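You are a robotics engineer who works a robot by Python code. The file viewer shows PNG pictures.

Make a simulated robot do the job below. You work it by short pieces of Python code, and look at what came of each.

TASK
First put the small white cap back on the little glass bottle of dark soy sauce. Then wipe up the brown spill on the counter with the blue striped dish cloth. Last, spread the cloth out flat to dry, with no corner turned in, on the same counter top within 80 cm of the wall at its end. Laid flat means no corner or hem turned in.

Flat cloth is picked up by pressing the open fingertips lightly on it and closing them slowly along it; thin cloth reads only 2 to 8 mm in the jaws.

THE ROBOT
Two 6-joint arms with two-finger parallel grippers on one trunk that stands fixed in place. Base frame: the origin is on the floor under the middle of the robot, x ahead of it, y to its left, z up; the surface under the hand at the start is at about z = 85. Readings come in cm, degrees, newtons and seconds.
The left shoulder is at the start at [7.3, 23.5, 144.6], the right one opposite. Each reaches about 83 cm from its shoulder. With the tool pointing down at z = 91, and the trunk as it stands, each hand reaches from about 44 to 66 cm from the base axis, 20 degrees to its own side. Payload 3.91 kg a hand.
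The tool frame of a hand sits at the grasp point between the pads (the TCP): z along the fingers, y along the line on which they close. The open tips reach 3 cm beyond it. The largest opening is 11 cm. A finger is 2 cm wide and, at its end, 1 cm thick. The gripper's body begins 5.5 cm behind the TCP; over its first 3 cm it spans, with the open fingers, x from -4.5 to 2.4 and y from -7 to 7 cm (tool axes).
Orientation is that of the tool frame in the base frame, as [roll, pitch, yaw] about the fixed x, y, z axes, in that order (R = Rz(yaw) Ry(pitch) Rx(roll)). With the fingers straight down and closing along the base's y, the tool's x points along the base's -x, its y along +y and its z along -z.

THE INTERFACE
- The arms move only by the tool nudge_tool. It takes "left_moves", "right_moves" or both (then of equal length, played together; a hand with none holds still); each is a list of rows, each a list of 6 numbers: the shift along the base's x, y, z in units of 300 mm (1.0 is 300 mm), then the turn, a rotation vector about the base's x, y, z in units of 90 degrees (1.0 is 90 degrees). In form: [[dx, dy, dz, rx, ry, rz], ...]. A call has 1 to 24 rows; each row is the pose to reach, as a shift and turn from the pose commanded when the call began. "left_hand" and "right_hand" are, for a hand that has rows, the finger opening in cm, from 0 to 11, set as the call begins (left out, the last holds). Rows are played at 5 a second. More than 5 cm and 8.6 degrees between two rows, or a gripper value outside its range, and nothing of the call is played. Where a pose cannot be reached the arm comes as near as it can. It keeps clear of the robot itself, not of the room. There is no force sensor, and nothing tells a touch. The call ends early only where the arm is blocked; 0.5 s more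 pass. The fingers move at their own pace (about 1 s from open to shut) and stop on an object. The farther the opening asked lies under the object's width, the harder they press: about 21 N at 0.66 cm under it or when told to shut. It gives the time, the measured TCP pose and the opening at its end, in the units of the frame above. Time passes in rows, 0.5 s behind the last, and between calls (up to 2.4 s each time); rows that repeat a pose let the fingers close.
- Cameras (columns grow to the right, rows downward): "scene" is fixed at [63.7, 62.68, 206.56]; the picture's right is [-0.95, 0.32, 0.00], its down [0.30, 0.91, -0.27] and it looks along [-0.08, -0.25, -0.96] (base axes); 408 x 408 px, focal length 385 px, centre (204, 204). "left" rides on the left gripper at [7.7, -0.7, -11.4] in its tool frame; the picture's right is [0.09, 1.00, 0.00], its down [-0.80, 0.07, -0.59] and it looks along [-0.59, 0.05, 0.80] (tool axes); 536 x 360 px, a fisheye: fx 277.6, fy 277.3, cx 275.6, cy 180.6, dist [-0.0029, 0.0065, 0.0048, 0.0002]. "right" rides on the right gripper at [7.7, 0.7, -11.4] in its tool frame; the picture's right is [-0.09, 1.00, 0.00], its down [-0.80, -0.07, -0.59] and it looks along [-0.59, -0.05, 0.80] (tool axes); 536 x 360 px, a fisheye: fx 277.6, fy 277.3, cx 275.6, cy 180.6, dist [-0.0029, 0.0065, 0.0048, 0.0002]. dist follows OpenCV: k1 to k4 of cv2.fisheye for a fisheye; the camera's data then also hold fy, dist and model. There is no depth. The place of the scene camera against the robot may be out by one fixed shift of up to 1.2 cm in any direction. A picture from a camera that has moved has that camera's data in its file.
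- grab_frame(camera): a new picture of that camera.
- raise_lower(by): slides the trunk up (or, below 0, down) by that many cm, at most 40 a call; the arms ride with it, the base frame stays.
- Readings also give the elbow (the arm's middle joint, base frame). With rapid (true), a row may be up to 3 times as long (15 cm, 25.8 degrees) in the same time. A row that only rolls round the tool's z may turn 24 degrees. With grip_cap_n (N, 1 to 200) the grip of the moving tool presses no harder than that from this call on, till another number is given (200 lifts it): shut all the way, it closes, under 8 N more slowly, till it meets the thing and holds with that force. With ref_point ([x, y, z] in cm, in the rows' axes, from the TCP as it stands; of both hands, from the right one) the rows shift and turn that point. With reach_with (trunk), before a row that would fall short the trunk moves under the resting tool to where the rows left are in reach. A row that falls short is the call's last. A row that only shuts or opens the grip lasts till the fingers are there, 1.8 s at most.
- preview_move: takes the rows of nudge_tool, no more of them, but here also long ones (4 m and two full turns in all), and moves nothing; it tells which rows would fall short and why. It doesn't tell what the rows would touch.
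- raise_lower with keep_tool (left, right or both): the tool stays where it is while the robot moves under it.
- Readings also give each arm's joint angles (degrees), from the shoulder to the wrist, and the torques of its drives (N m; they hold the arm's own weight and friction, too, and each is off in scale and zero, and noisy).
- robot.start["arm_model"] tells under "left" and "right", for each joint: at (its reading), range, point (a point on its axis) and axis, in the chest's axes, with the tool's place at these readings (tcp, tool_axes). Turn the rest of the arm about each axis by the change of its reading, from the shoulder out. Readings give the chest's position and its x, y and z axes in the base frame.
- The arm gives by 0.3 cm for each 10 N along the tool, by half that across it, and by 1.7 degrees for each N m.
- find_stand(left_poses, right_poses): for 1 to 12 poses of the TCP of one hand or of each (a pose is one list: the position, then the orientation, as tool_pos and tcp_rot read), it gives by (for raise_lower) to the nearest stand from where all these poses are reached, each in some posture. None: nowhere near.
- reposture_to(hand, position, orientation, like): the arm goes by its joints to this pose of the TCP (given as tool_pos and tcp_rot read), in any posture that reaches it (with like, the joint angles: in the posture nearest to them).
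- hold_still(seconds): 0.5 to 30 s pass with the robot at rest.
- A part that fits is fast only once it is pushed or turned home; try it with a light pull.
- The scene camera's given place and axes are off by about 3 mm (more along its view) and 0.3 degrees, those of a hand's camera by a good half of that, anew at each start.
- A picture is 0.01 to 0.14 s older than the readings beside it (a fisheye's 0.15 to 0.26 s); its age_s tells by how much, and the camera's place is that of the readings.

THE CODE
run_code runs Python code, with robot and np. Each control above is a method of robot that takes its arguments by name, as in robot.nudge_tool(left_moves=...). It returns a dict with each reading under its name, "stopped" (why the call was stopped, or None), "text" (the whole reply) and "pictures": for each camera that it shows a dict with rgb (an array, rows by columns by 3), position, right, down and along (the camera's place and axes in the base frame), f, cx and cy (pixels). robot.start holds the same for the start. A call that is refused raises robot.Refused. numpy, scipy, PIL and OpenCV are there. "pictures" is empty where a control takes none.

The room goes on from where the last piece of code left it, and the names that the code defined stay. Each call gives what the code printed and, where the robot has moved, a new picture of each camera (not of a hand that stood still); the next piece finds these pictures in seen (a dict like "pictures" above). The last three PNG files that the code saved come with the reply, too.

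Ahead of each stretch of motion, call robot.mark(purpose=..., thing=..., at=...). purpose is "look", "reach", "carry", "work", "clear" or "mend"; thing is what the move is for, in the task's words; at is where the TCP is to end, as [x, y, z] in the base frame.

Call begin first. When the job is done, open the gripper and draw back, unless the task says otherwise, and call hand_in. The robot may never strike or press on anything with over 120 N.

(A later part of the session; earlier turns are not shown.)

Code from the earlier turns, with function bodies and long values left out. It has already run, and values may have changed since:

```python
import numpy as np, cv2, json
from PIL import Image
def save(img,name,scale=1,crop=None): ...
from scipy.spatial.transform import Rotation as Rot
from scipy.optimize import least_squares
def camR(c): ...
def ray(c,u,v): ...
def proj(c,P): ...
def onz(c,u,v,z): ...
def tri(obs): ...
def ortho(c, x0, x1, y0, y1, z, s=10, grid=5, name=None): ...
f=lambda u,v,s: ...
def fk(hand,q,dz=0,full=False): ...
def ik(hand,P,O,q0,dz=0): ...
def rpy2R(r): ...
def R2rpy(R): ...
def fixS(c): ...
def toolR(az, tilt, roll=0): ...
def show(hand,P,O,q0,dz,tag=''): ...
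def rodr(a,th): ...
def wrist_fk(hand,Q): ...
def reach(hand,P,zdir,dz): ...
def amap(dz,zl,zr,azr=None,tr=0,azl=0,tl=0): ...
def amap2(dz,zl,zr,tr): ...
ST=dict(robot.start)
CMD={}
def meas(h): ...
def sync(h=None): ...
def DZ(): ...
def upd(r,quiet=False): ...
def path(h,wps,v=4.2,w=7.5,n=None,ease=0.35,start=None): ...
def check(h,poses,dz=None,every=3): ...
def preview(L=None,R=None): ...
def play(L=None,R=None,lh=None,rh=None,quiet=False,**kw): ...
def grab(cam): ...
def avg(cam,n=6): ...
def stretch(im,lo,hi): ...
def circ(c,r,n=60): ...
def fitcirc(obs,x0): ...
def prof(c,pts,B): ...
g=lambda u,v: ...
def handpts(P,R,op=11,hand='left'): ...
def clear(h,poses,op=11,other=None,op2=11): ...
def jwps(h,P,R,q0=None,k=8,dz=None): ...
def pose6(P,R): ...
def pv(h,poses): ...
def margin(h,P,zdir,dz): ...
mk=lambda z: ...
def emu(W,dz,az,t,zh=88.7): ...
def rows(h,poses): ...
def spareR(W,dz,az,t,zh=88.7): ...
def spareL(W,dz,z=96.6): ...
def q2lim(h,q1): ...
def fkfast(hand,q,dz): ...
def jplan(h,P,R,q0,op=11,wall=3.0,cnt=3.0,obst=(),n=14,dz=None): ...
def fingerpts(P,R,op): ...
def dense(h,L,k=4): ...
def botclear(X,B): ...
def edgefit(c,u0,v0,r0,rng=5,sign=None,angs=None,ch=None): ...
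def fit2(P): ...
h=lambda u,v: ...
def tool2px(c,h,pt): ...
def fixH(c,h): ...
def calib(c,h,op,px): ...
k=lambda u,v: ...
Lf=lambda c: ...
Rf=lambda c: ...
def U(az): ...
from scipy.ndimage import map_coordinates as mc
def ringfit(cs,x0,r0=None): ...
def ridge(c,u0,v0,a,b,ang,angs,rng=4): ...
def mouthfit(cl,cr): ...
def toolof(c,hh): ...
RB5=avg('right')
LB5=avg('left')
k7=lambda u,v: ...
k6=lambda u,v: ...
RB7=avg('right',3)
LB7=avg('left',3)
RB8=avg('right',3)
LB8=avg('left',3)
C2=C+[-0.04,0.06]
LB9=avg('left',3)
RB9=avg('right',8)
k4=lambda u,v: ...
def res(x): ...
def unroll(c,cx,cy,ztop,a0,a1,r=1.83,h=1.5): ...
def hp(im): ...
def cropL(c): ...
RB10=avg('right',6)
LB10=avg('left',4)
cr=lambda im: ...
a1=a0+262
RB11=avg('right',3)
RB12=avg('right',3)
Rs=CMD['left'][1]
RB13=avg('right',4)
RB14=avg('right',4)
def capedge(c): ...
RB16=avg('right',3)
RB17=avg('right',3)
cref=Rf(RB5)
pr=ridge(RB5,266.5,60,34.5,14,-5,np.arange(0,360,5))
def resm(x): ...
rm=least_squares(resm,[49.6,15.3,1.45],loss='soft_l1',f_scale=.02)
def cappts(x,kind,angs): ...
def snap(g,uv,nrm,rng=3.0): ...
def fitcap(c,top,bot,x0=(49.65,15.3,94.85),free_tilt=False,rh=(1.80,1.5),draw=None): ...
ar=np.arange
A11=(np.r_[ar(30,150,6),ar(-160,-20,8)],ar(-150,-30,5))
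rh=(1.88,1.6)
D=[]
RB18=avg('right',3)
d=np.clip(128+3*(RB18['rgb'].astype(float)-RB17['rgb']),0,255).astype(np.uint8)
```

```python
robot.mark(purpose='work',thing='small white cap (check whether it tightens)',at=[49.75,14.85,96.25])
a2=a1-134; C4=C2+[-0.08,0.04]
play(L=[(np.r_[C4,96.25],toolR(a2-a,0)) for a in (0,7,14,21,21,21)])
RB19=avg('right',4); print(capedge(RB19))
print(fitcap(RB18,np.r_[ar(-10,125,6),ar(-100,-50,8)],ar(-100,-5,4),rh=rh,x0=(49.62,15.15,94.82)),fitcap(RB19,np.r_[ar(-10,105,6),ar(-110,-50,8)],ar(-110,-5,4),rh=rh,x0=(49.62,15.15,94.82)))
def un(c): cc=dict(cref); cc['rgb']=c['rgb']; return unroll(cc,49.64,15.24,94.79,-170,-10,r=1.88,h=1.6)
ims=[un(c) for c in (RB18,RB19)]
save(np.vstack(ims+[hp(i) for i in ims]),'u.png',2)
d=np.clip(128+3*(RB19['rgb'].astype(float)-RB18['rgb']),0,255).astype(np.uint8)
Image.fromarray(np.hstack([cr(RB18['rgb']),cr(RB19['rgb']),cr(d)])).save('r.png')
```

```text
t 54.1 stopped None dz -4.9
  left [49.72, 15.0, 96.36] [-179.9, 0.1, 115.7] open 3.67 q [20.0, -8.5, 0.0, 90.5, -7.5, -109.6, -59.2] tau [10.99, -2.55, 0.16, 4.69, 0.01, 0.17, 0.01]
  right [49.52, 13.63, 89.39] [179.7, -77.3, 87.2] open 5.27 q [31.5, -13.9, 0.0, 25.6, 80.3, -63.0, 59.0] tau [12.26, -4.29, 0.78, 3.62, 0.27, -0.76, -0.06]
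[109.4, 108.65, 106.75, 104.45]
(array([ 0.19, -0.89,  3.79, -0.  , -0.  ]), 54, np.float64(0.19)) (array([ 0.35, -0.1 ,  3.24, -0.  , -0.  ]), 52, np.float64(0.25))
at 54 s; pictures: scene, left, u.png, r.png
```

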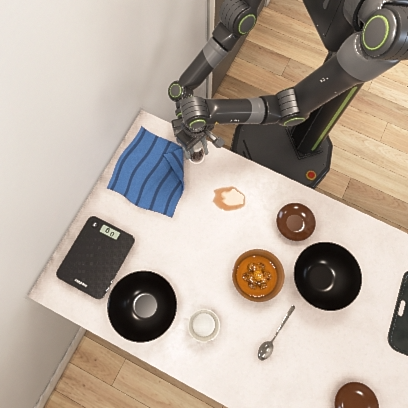

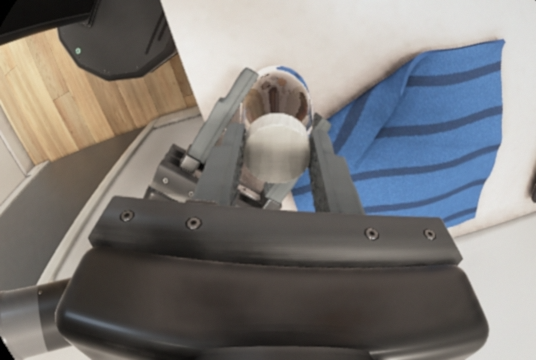

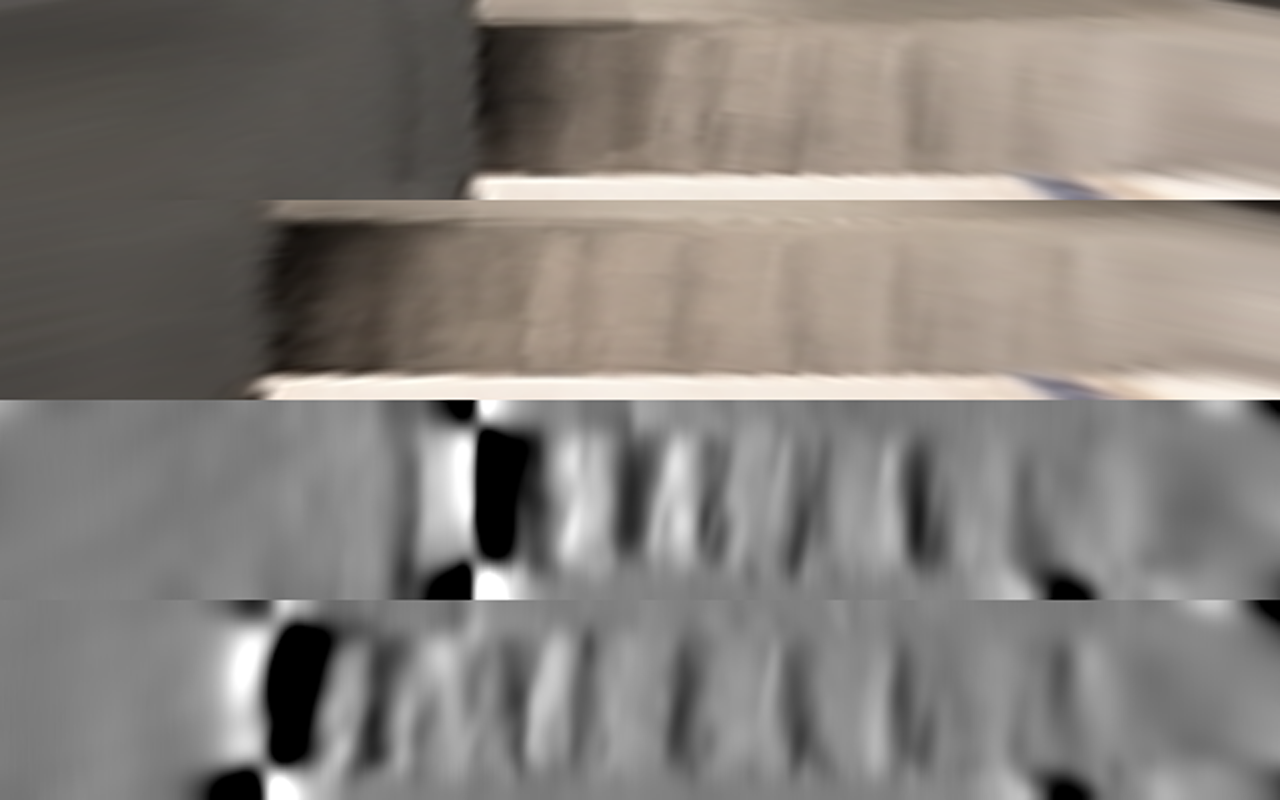

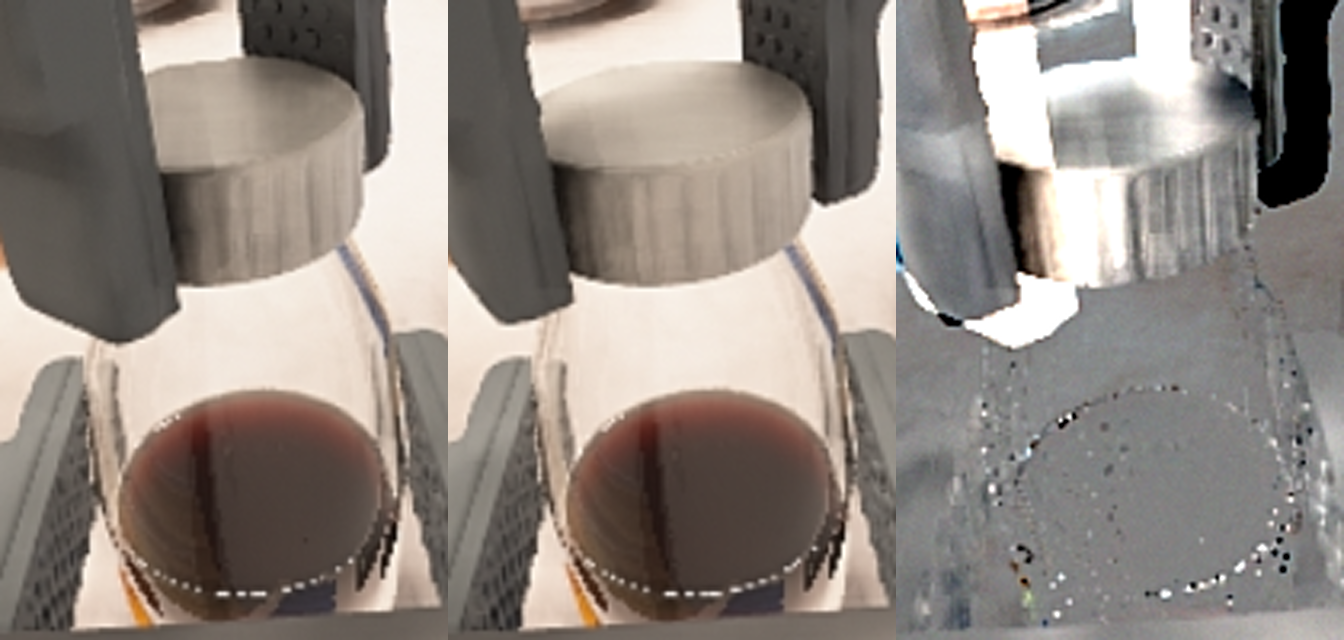

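```python
LB19=avg('left',3)
play(L=[(np.r_[C4,96.25],toolR(a2-a,0)) for a in (27,27,27)])
RB20=avg('right',6); LB20=avg('left',3); print(capedge(RB20))
ims=[un(c) for c in (RB19,RB20)]
save(np.vstack(ims+[hp(i) for i in ims]),'u.png',2)
d=np.clip(128+3*(RB20['rgb'].astype(float)-RB19['rgb']),0,255).astype(np.uint8)
Image.fromarray(np.hstack([cr(RB19['rgb']),cr(RB20['rgb']),cr(d)])).save('r.png')
```

```text
t 54.8 stopped None dz -4.9
  left [49.7, 15.03, 96.36] [-180.0, 0.2, 109.9] open 3.65 q [20.0, -8.5, 0.0, 90.5, -7.4, -109.7, -65.0] tau [10.9, -2.62, 0.14, 4.57, -0.05, 0.1, 0.01]
  right [49.5, 13.64, 89.38] [179.7, -77.3, 87.3] open 5.27 q [31.5, -13.9, 0.0, 25.5, 80.3, -63.0, 59.0] tau [12.31, -4.14, 0.48, 3.99, 0.23, -0.71, 0.01]
[109.25, 108.05, 106.65, 104.35]
at 55 s; pictures: scene, left, u.png, r.png
```

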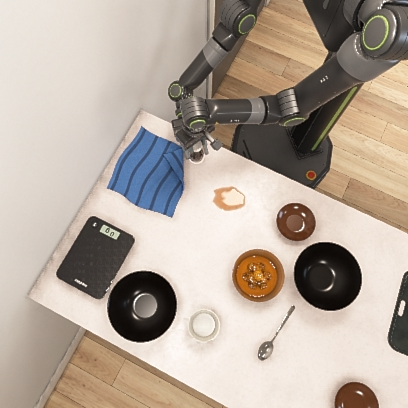

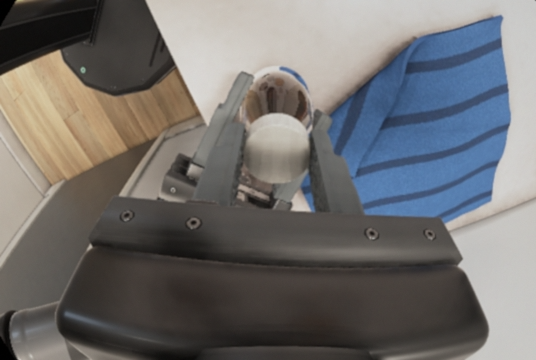

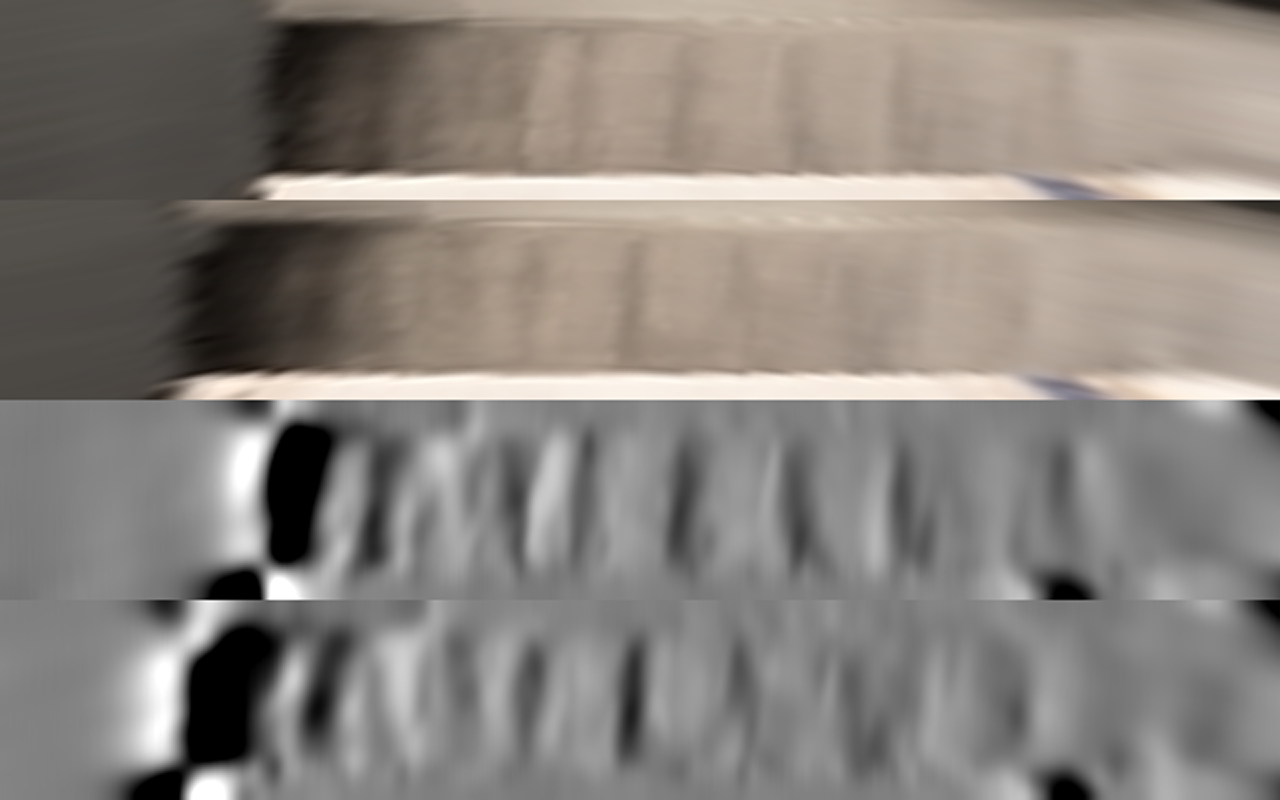

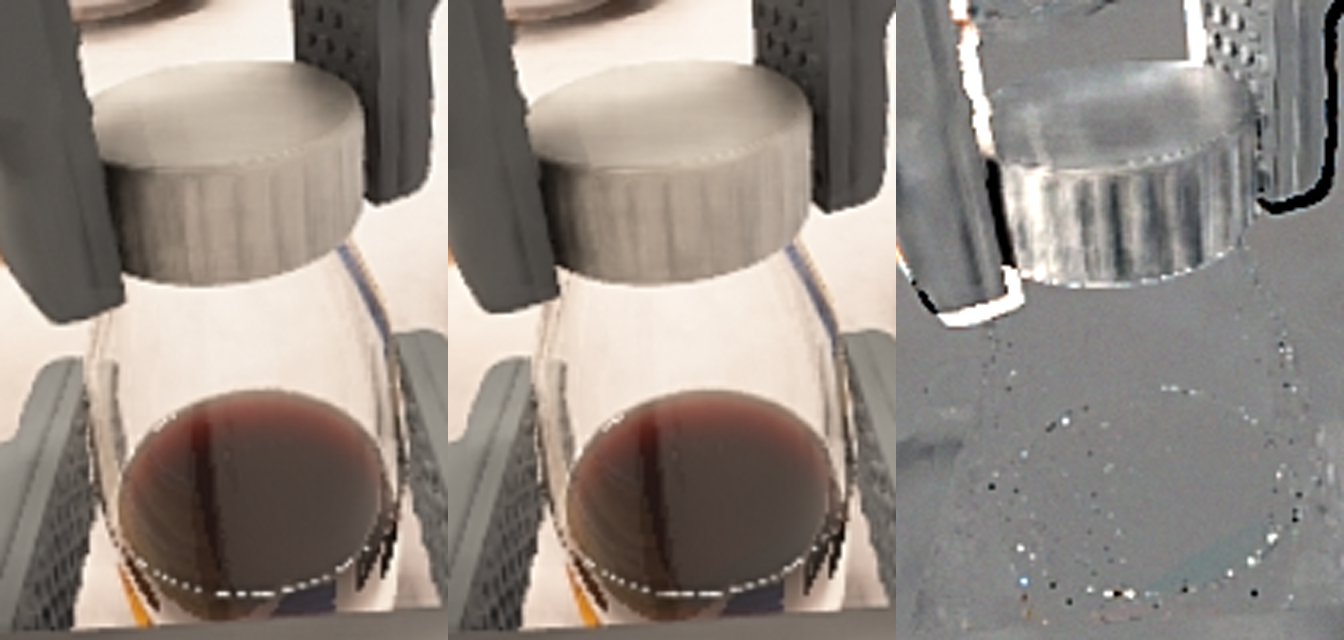

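```python
def capintool(c,zt,v0=150,draw=None):
    cf=Lf(c); P,R=toolof(c,'left'); 
    cam=dict(cf); cam['position']=R.T@(np.array(cf['position'])-P); M_=camR(cf)@R; cam['right'],cam['down'],cam['along']=M_
    g=cv2.GaussianBlur(c['rgb'].astype(np.float32).mean(2),(0,0),.4); x=np.zeros(2)
    best=None
    for x0 in (-.3,-.15,0,.15,.3):
        x=np.array([x0,-.1])
        for it in range(3):
            E=[]
            for z,angs in ((zt,np.arange(120,241,6)),(zt+1.5,np.arange(-55,56,6))):
                pt=lambda x,a:np.stack([x[0]+1.83*np.cos(np.radians(a)),x[1]+1.83*np.sin(np.radians(a)),np.full(len(a),z)],1)
                uv=proj(cam,pt(x,angs)); tg=proj(cam,pt(x,angs+1))-uv; tg/=np.linalg.norm(tg,axis=1)[:,None]; nr=np.stack([tg[:,1],-tg[:,0]],1)
                E+=[(z,a,p,n,s) for a,n,(p,s,ok) in zip(angs,nr,snap(g,uv,nr,2.5)) if ok]
            res=lambda y:np.array([(proj(cam,np.array([y[0]+1.83*np.cos(np.radians(a)),y[1]+1.83*np.sin(np.radians(a)),z]))-p)@n for z,a,p,n,s in E])
            r=least_squares(res,x,loss='soft_l1',f_scale=.3); x=r.x
        sc=sum(e[4] for e,q in zip(E,r.fun) if abs(q)<.7)
        if best is None or sc>best[0]: best=(sc,x)
    return best[1].round(2),P.round(2),(P+R@np.r_[best[1],zt])[:2].round(2)
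for n,c,zt in (('5',LB5,1.85),('7',LB7,1.9),('8',LB8,1.55),('9',LB9,1.55),('10',LB10,1.55),('19',LB19,1.57),('20',LB20,1.57)): print(n,capintool(c,zt))
save(LB20['rgb'],'l.png',6,(190,70,390,210)); print(C4)
```

```text
5 (array([ 0.01, -0.25]), array([53.87, 21.08, 99.44]), array([53.98, 21.3 ]))
7 (array([ 0.  , -0.25]), array([49.72, 14.95, 96.69]), array([49.84, 15.17]))
8 (array([ 0.23, -0.26]), array([49.71, 14.87, 96.43]), array([49.56, 15.18]))
9 (array([ 0.11, -0.25]), array([49.76, 15.04, 96.43]), array([49.82, 15.31]))
10 (array([ 0.11, -0.25]), array([49.75, 14.96, 96.53]), array([49.81, 15.24]))
19 (array([ 0.03, -0.24]), array([49.75, 15.06, 96.35]), array([49.52, 14.98]))
20 (array([ 0.02, -0.23]), array([49.71, 15.2 , 96.33]), array([49.48, 15.13]))
[49.52 15.03]
at 55 s; pictures: l.png
```

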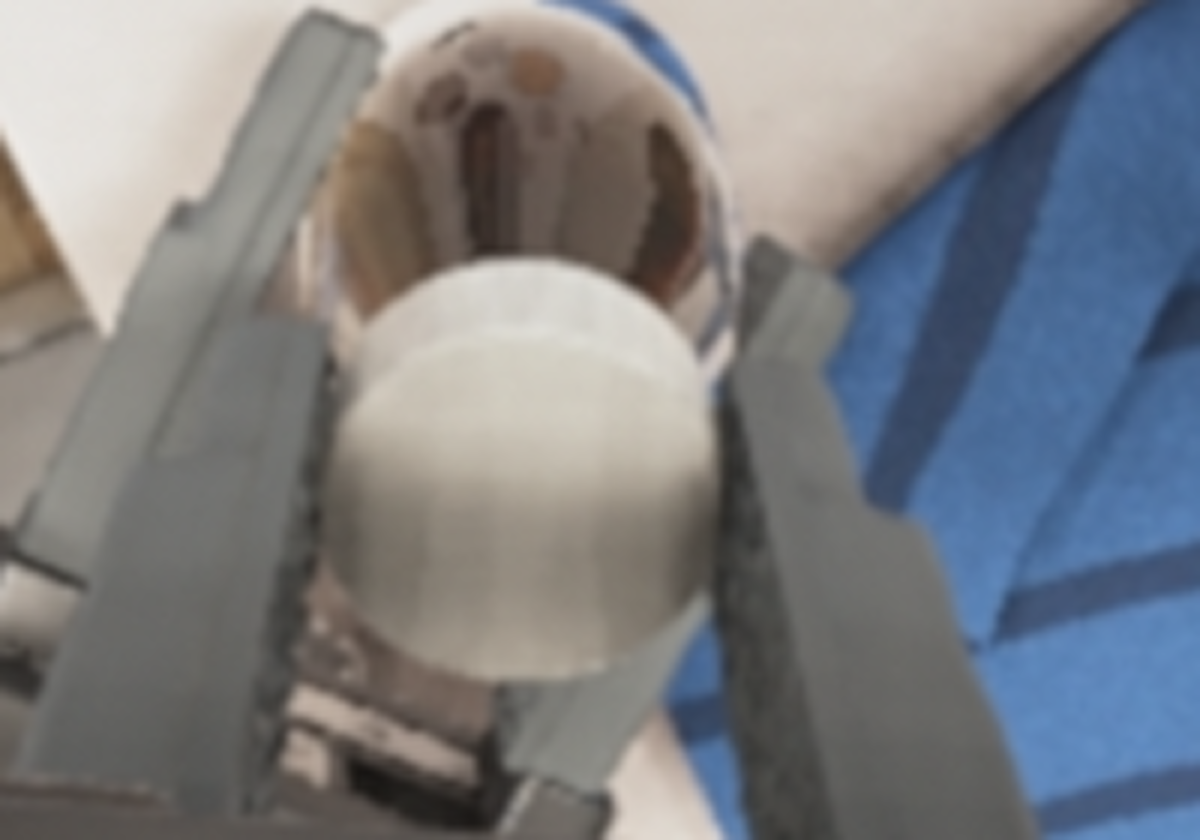

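```python
robot.mark(purpose='work',thing='small white cap (screw it on)',at=[49.7,15.0,96.25])
play(L=[(np.r_[C4,96.25],toolR(a2-a,0)) for a in (33,45,60,75,90,105,118,128)])
RB21=avg('right',3); print(capedge(RB21))
save(RB21['rgb'],'r.png',4,(165,0,385,220))
```

```text
t 56.9 stopped None dz -4.9
  left [49.72, 15.03, 96.33] [179.8, 0.4, 8.5] open 3.67 q [20.1, -8.4, 0.0, 90.3, -7.3, -109.8, -166.2] tau [11.63, -2.23, 0.06, 5.36, -0.22, -0.04, 0.02]
  right [49.51, 13.64, 89.37] [180.0, -77.6, 86.8] open 5.27 q [31.4, -13.9, 0.0, 25.6, 80.6, -62.9, 58.9] tau [12.2, -4.0, 0.8, 3.82, 0.15, -0.62, 0.0]
[114.45, 104.55, 100.5, 109.4]
at 57 s; pictures: scene, left, r.png
```

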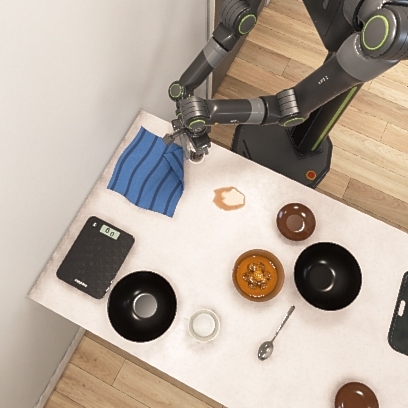

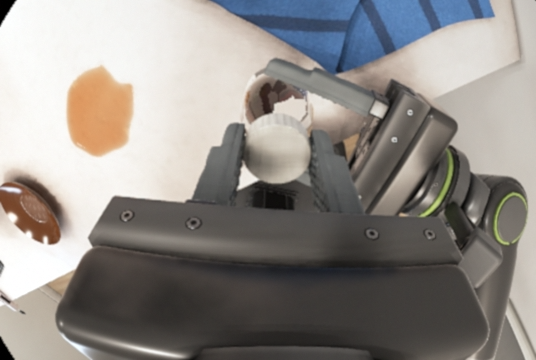

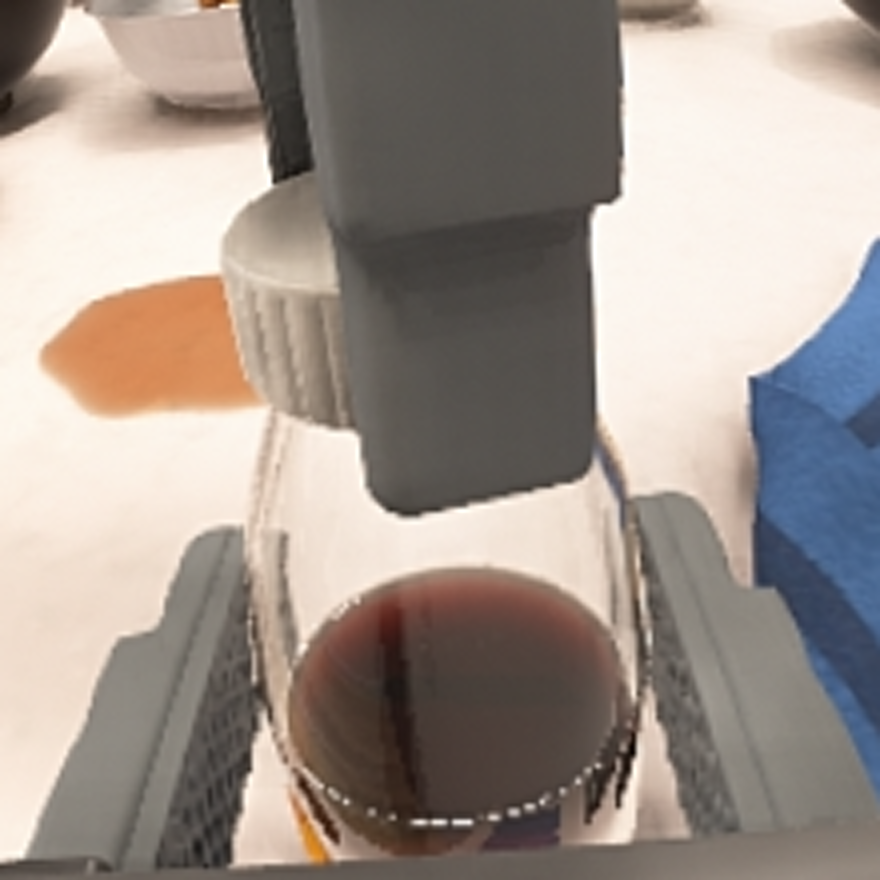

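```python
def roll(z,afrom,ato,step=22,C=None):
    C=C4 if C is None else C; d=ato-afrom; n=int(np.ceil(abs(d)/step))+1
    w=np.ones(n); w[0]=w[-1]=.5; u=np.cumsum(w)/w.sum()
    return [(np.r_[C,z],toolR(afrom+d*x,0)) for x in u]
a3=a2-128; a4=a3+328
play(L=[CMD['left']],lh=5.2,quiet=True); print(ST['left_opening'])
play(L=roll(96.25,a3,a4,23),quiet=True)
RB22=avg('right',3); print('open',capedge(RB22))
play(L=[CMD['left']],lh=0)
RB23=avg('right',3); print('closed',capedge(RB23))
play(L=roll(96.25,a4,a4-65,16))
RB24=avg('right',3); print(capedge(RB24),fitcap(RB24,*A11,rh=rh,x0=(49.65,15.2,94.85)))
Image.fromarray(np.hstack([cr(RB22['rgb']),cr(RB23['rgb']),cr(RB24['rgb'])])).save('r.png')
```

```text
5.17
open [98.5, 107.15, 105.55, 103.4]
t 62.5 stopped None dz -4.9
  left [49.69, 15.04, 96.25] [179.8, 0.2, -23.0] open 3.69 q [20.0, -8.4, 0.0, 90.4, -7.4, -109.6, 162.1] tau [11.95, -2.45, 0.1, 5.36, -0.17, 0.16, 0.07]
  right [49.5, 13.63, 89.37] [-179.7, -77.4, 86.7] open 5.27 q [31.6, -13.8, 0.0, 25.3, 80.4, -63.2, 58.9] tau [12.21, -4.65, 0.35, 4.75, 0.37, -0.52, 0.0]
closed [115.35, 97.55, 105.55, 103.35]
t 64.2 stopped None dz -4.9
  left [49.7, 15.05, 96.25] [179.6, 0.0, -88.2] open 3.66 q [20.1, -8.5, 0.0, 90.1, -7.6, -109.8, 97.0] tau [12.34, -2.34, 0.13, 4.7, -0.12, 0.02, 0.11]
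  right [49.7, 13.7, 89.42] [180.0, -77.3, 87.1] open 5.27 q [31.6, -13.8, 0.0, 25.4, 80.4, -63.2, 58.9] tau [13.54, -4.44, 0.39, 4.78, 0.66, -0.36, -0.03]
[106.75, 106.65, 105.55, 103.55] (array([0.97, 1.27, 2.91, 0.01, 0.  ]), 62, np.float64(0.26))
at 64 s; pictures: scene, left, r.png
```

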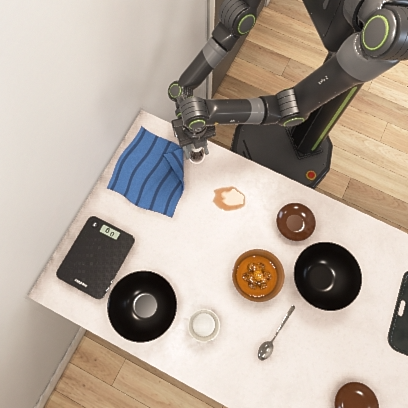

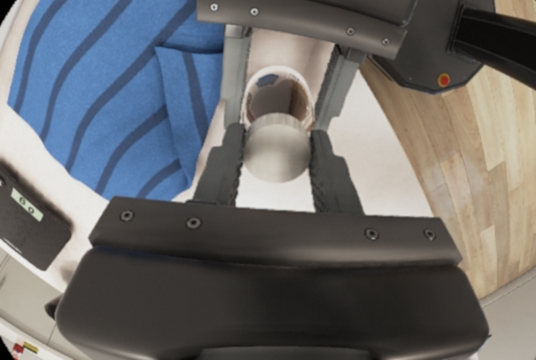

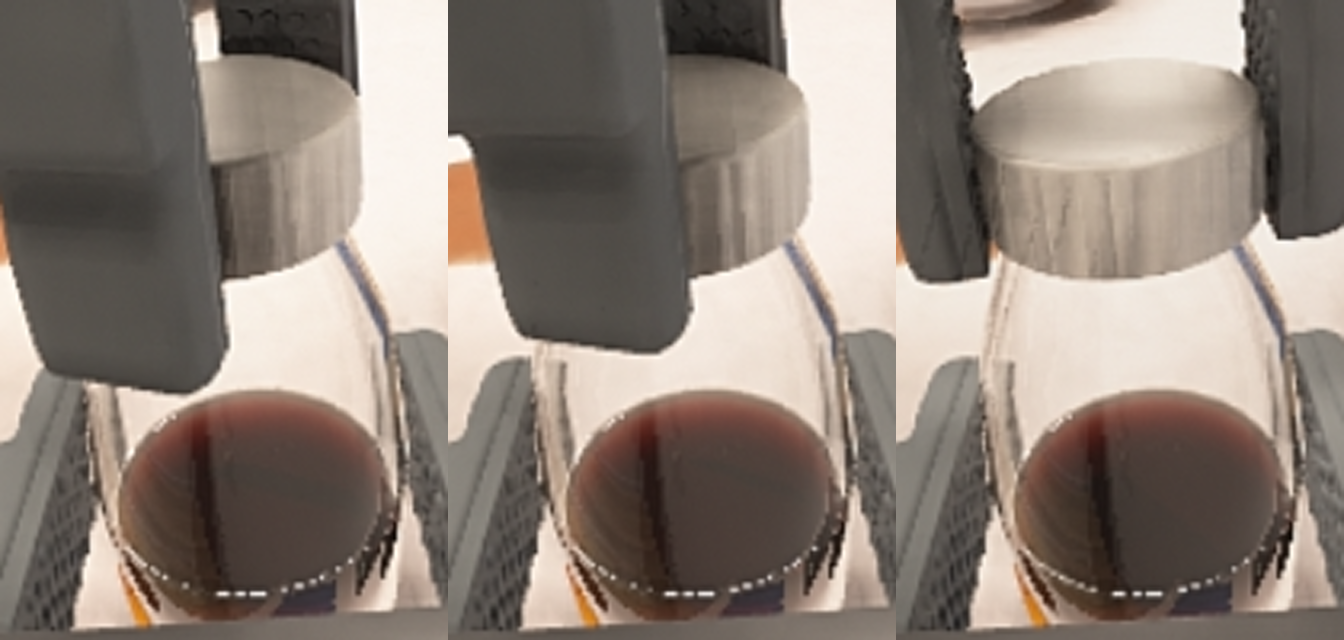

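```python
def edges(c):
    g=cv2.GaussianBlur(c['rgb'].astype(np.float32).mean(2),(0,0),.4); out=[]
    for (u,v,n) in ((232,52,(.55,.83)),(245,46,(.3,.95)),(272,43,(0,1)),(290,42,(0,1)),(305,45,(-.4,.9)),(236,103,(-.5,.86)),(248,107,(-.2,1)),(272,108,(0,1)),(282,106,(.2,1)),(292,104,(.35,.93)),(313,80,(1,0)),(224,78,(1,-.2))):
        n=np.array(n,float); n/=np.linalg.norm(n); p,s,ok=snap(g,[np.array([u,v],float)],[n],4)[0]; out.append('%5.1f'%((p-[u,v])@n) if ok and s>5 else '    .')
    return ' '.join(out)
print('   topL  topL2 top   topR  topR2 botL  botL2 bot   botR  botR2 right left')
for n,c in ((7,RB7),(8,RB8),(9,RB9),(10,RB10),(11,RB11),(12,RB12),(13,RB13),(14,RB14),(16,RB16),(17,RB17),(18,RB18),(19,RB19),(20,RB20),(21,RB21),(22,RB22),(23,RB23),(24,RB24)): print('%2d'%n,edges(c))
df=lambda a,b:np.clip(128+3*(a['rgb'].astype(float)-b['rgb']),0,255).astype(np.uint8)
cr2=lambda im:cv2.resize(im[25:135,205:335],None,fx=3.4,fy=3.4,interpolation=cv2.INTER_CUBIC)
Image.fromarray(np.vstack([np.hstack([cr2(RB9['rgb']),cr2(RB21['rgb']),cr2(df(RB21,RB9))]),np.hstack([cr2(RB7['rgb']),cr2(RB23['rgb']),cr2(df(RB23,RB7))]),np.hstack([cr2(RB11['rgb']),cr2(RB24['rgb']),cr2(df(RB24,RB11))])])).save('r.png')
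```

```text
topL  topL2 top   topR  topR2 botL  botL2 bot   botR  botR2 right left
 7     .     .     .  -2.3  -0.1     .     .   2.6   2.0   1.2   0.1     .
 8     .  -3.4     .  -2.5  -2.2   0.2   0.3  -0.1  -0.1  -0.7   2.4  -1.6
 9     .     .     .     .     .   0.3   0.5     .     .     .   2.5  -1.7
10     .     .     .     .     .   0.4   0.6     .     .     .   0.1  -1.7
11     .  -2.9     .  -2.5  -0.9   0.3   0.6   0.0   0.3  -0.5   0.1  -1.4
12     .     .     .     .  -3.2     .     .  -0.1   0.6   0.1   2.4     .
13     .     .     .  -3.4  -1.9     .     .   2.3   2.8   1.8   3.3     .
14     .     .     .  -3.4  -1.9     .     .   2.4   3.2   2.0   3.1     .
16     .  -3.7     .  -3.4  -0.9     .     .   0.2   0.6  -0.2  -0.8     .
17     .   2.1     .  -3.6  -1.4     .     .   0.1   0.6  -0.2   0.1     .
18     .   2.1     .  -3.6  -1.4     .   2.0   0.1   0.6  -0.2   0.1     .
19     .  -3.3     .  -3.3  -1.3  -1.6   1.0   0.2   0.6  -0.2   0.2  -1.6
20  -3.7  -3.2     .  -2.5  -1.2   0.5   0.8  -0.1   0.4  -0.5   0.2     .
21     .     .     .     .     .  -0.0  -0.1     .     .     .   0.2  -2.1
22     .     .     .     .  -1.7     .     .  -1.3  -0.6  -1.3  -0.4     .
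23     .     .  -0.5     .  -2.3     .     .     .  -0.6  -1.4  -0.4     .
24  -3.3  -3.2     .  -3.4  -2.4  -1.6  -1.4  -1.4  -0.5  -0.8   2.2  -2.4
at 64 s; pictures: r.png
```

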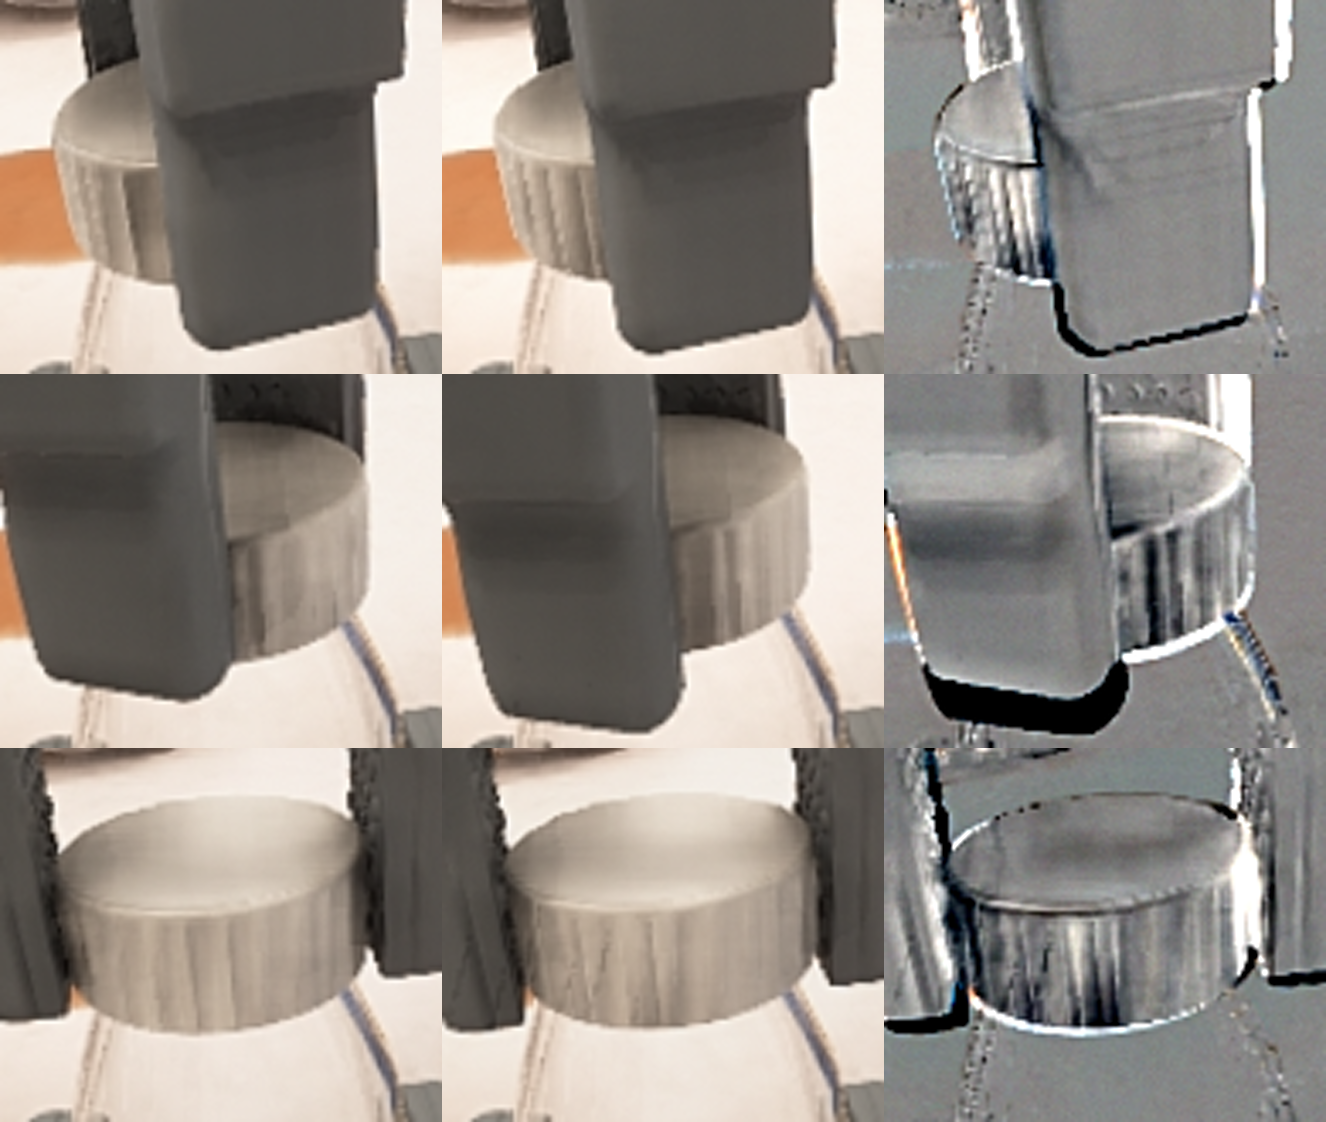

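```python
robot.mark(purpose='mend',thing='small white cap (centre it and press it on)',at=[49.6,14.95,96.2])
Rs=CMD['left'][1]; C5=C4+[-0.09,-0.11]
play(L=[(np.r_[C5,96.27],Rs),(np.r_[C5,96.2],Rs),(np.r_[C5+[-.04,0],95.9],Rs),(np.r_[C5+[-.08,0],95.6],Rs),(np.r_[C5+[-.1,0],95.4],Rs),(np.r_[C5+[-.1,0],95.4],Rs)])
RB25=avg('right',4); print(edges(RB25)); print(fitcap(RB25,*A11,rh=rh,x0=(49.65,15.2,94.85)))
Image.fromarray(np.hstack([cr2(RB11['rgb']),cr2(RB25['rgb']),cr2(df(RB25,RB11))])).save('r.png')
```

```text
t 65.4 stopped None dz -4.9
  left [49.62, 14.75, 96.11] [-179.7, 0.1, -88.0] open 3.66 q [20.0, -8.8, 0.0, 90.2, -8.0, -109.1, 97.0] tau [5.78, -1.38, 0.2, -0.09, 0.21, 0.37, 0.11]
  right [49.69, 13.69, 89.41] [179.7, -77.4, 87.4] open 5.27 q [32.0, -13.8, 0.0, 24.6, 80.9, -63.0, 58.4] tau [13.94, -5.28, 0.76, 5.01, 0.74, -1.38, 0.02]
 -2.5  -1.9  -3.5  -2.4  -0.7   1.4   2.1   1.5   2.0   0.8   1.3  -1.1
(array([ 0.26, -0.6 ,  2.8 ,  0.01, -0.  ]), 59, np.float64(0.3))
at 65 s; pictures: scene, r.png
```

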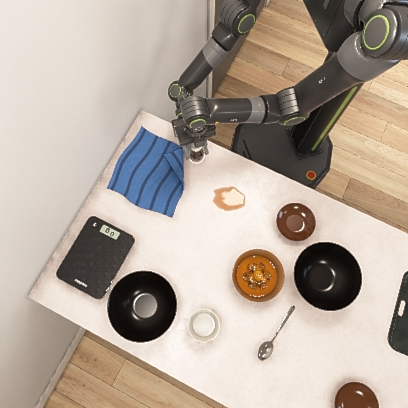

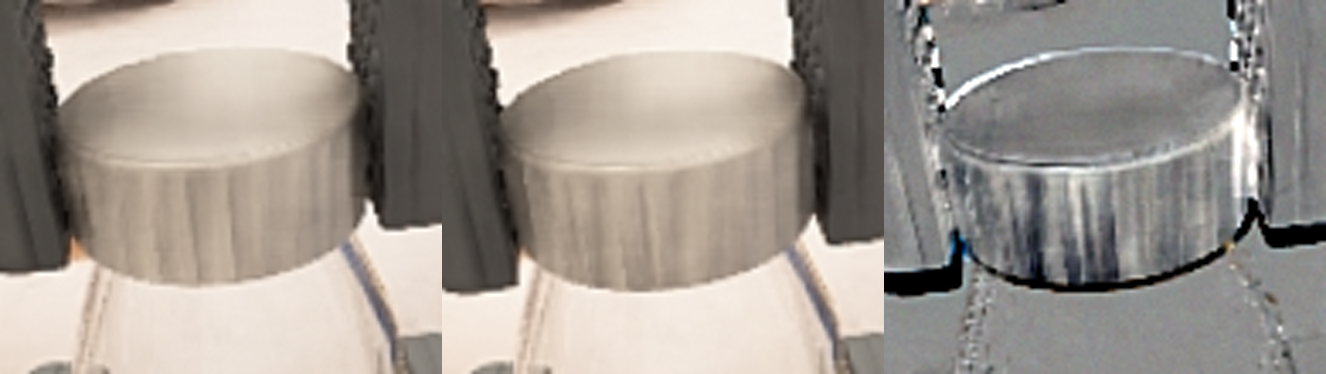

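```python
robot.mark(purpose='work',thing='small white cap (try it with a light pull)',at=[49.6,14.9,96.35])
play(L=[(np.r_[C5+[-.04,0.03],z],Rs) for z in (95.75,96.1,96.3,96.37,96.37,96.37)])
RB26=avg('right',4); print(edges(RB26)); print(fitcap(RB26,*A11,rh=rh,x0=(49.65,15.2,94.85)))
Image.fromarray(np.hstack([cr2(RB25['rgb']),cr2(RB26['rgb']),cr2(df(RB26,RB25))])).save('r.png')
```

```text
t 66.7 stopped None dz -4.9
  left [49.56, 14.87, 96.37] [179.9, 0.0, -87.9] open 3.66 q [19.9, -8.7, 0.0, 90.7, -7.9, -109.9, 97.0] tau [11.97, -1.8, 0.19, 5.11, 0.03, -0.1, 0.08]
  right [49.71, 13.69, 89.42] [-179.9, -77.4, 87.0] open 5.27 q [31.6, -13.8, 0.0, 25.4, 80.3, -63.2, 59.0] tau [13.61, -4.23, 0.77, 5.33, 0.59, -0.29, 0.0]
    .     .     .     .  -2.1   0.8   0.1  -1.4  -1.3  -2.3   2.5   2.2
(array([-0.98, -0.59,  4.1 ,  0.01,  0.  ]), 59, np.float64(0.32))
at 67 s; pictures: scene, r.png
```

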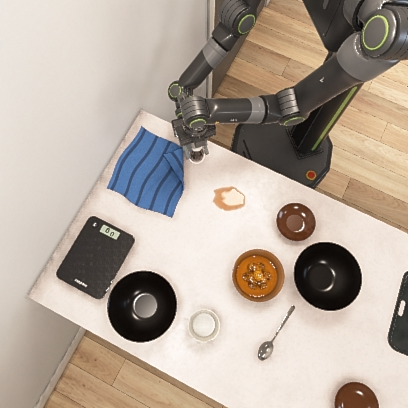

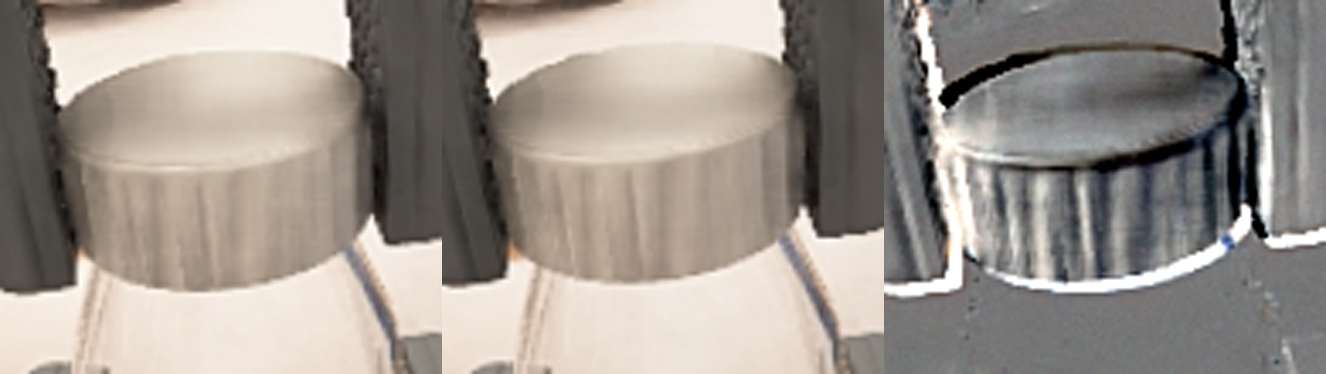

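```python
robot.mark(purpose='mend',thing='small white cap (set it on afresh and press)',at=[49.6,14.95,96.0])
C6=C4+[-0.04,-0.02]
play(L=[(np.r_[C6,96.7],Rs),(np.r_[C6,96.95],Rs),(np.r_[C6,96.9],Rs),(np.r_[C6,96.6],Rs),(np.r_[C6,96.3],Rs),(np.r_[C6,96.0],Rs),(np.r_[C6+[-.05,0],95.65],Rs),(np.r_[C6+[-.1,0],95.3],Rs),(np.r_[C6+[-.14,0],95.05],Rs),(np.r_[C6+[-.14,0],95.05],Rs)])
RB27=avg('right',4); print(edges(RB27)); print(fitcap(RB27,*A11,rh=rh,x0=(49.65,15.2,94.8)))
Image.fromarray(np.hstack([cr2(RB11['rgb']),cr2(RB27['rgb']),cr2(df(RB27,RB11))])).save('r.png')
```

```text
t 69.0 stopped None dz -5.0
  left [49.72, 14.81, 95.98] [-179.6, 0.0, -88.2] open 3.7 q [19.8, -8.6, 0.0, 90.0, -7.8, -108.7, 96.9] tau [2.76, -1.82, 0.15, -1.14, 0.0, 0.28, 0.15]
  right [49.71, 13.68, 89.41] [179.5, -77.3, 87.4] open 5.27 q [32.1, -13.8, 0.0, 24.5, 80.8, -62.9, 58.4] tau [13.74, -5.44, 0.39, 4.61, 0.8, -1.63, 0.01]
 -3.3  -2.7     .  -2.4  -1.0   0.8   1.4   1.3   0.8   0.4   1.3  -1.4
(array([ 0.17, -0.54,  3.18,  0.01,  0.  ]), 60, np.float64(0.17))
at 69 s; pictures: scene, left, r.png
```

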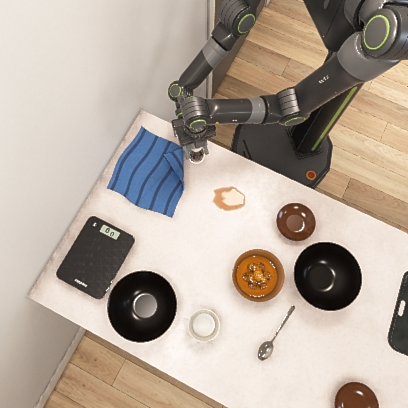

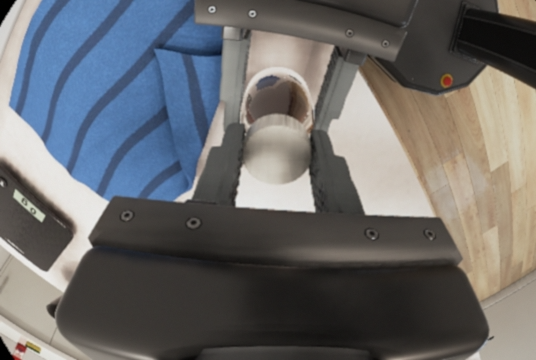

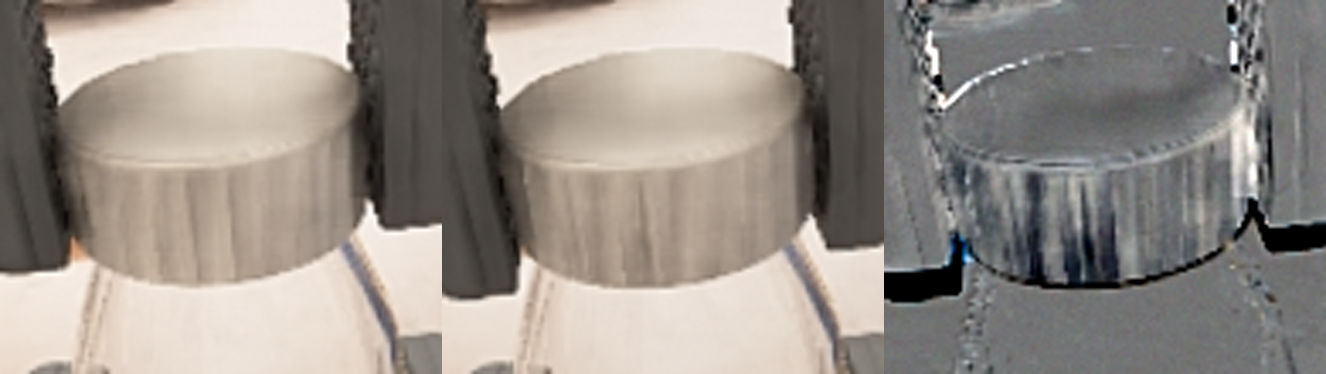

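```python
robot.mark(purpose='work',thing='small white cap (turn it under a press)',at=[49.65,14.9,95.9])
a5=a4-65; C7=C6+[-.06,0]
L=[(np.r_[C7,95.45],toolR(a5-4,0))]+roll(95.45,a5-4,a5-180,16,C7); L+=[L[-1]]
play(L=L)
RB28=avg('right',4); print(edges(RB28)); print(fitcap(RB28,*A11,rh=rh,x0=(49.65,15.2,94.8)))
Image.fromarray(np.hstack([cr2(RB27['rgb']),cr2(RB28['rgb']),cr2(df(RB28,RB27))])).save('r.png')
```

```text
t 72.1 stopped None dz -4.9
  left [49.82, 15.0, 95.62] [179.9, 0.0, 92.5] open 3.71 q [19.6, -8.5, 0.0, 89.7, -7.7, -108.3, -82.6] tau [9.29, -3.75, 0.06, 3.69, 0.44, -0.03, -0.1]
  right [49.74, 13.65, 89.41] [179.9, -77.5, 86.9] open 5.27 q [31.4, -13.8, 0.0, 25.6, 80.6, -63.0, 58.9] tau [13.32, -5.97, 0.9, 5.09, 0.48, -0.62, -0.07]
    .  -3.5     .  -3.3  -2.9   0.5   0.2  -0.1  -0.3  -0.7  -2.4  -1.6
(array([-0.18, -0.07,  3.42,  0.  , -0.  ]), 58, np.float64(0.2))
at 72 s; pictures: scene, left, r.png
```

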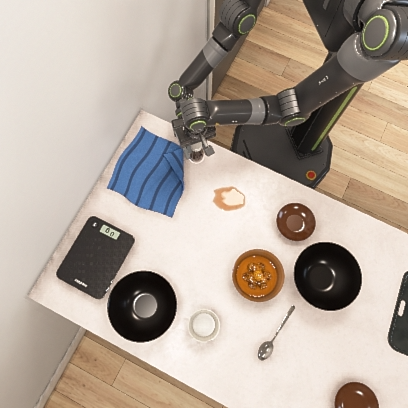

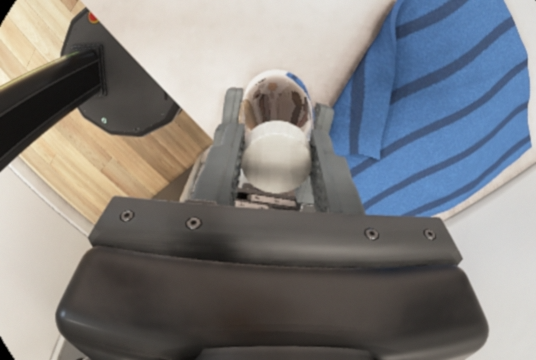

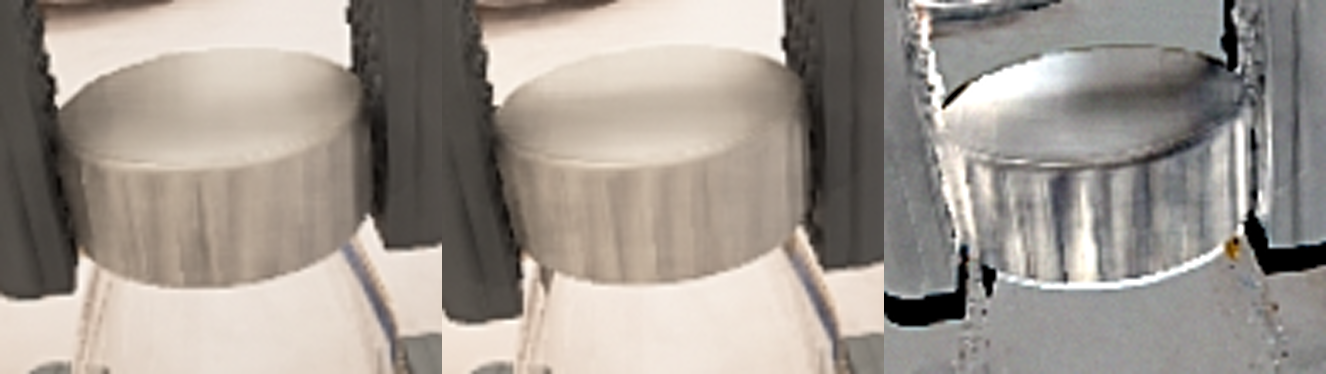

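```python
Rs=CMD['left'][1]
robot.mark(purpose='work',thing='small white cap (press it home from the top)',at=[49.7,15.0,97.7])
play(L=[(np.r_[C6,95.6],Rs)],lh=5.0,quiet=True); print(ST['left_opening'])
play(L=[(np.r_[C6,z],Rs) for z in (96.3,97.5,98.2,98.25)],quiet=True)
play(L=[CMD['left']],lh=0.6,quiet=True); print(ST['left_opening'],ST['left_tool_pos'],ST['left_joint torques'])
RB29=avg('right',4); print(edges(RB29)); 
AF=(np.r_[ar(-20,30,6),ar(150,200,6),ar(-160,-20,8)],ar(-165,-15,5))
print(fitcap(RB29,*AF,rh=rh,x0=(49.65,15.2,94.8)))
play(L=[(np.r_[C6+[dx,0],z],Rs) for dx,z in ((0,97.95),(0,97.6),(-.05,97.2),(-.1,96.8),(-.16,96.4),(-.2,96.1),(-.2,96.1))])
RB30=avg('right',4); print(edges(RB30)); print(fitcap(RB30,*AF,rh=rh,x0=(49.65,15.2,94.8)))
Image.fromarray(np.hstack([cr2(RB29['rgb']),cr2(RB30['rgb']),cr2(df(RB30,RB29))])).save('r.png')
```

```text
4.96
0.5 [49.61, 14.88, 98.2] [11.41, -1.74, 0.17, 4.78, -0.08, -0.08, 0.07]
    .     .   1.4     .  -0.9   0.4   0.3  -0.1  -0.4  -0.7  -0.1  -2.4
(array([-0.09, -0.45,  3.73, -0.  ,  0.  ]), 60, np.float64(0.23))
t 76.4 stopped None dz -4.9
  left [49.67, 14.77, 98.11] [179.5, 0.0, 92.0] open 0.5 q [20.8, -8.7, 0.0, 92.5, -8.0, -112.1, -83.0] tau [-4.09, -1.13, 0.26, -7.68, 0.16, 1.3, 0.08]
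  right [49.62, 13.69, 89.47] [179.7, -77.1, 87.1] open 5.27 q [32.7, -13.7, 0.0, 23.3, 81.3, -62.5, 58.0] tau [14.02, -6.61, 0.5, 5.17, 1.07, -3.05, -0.15]
    .     .  -0.8     .  -0.9   0.9   1.2   0.2   0.5  -0.3   0.2  -2.3
(array([-0.03, -0.93,  3.73, -0.  ,  0.01]), 65, np.float64(0.29))
at 76 s; pictures: scene, left, r.png
```

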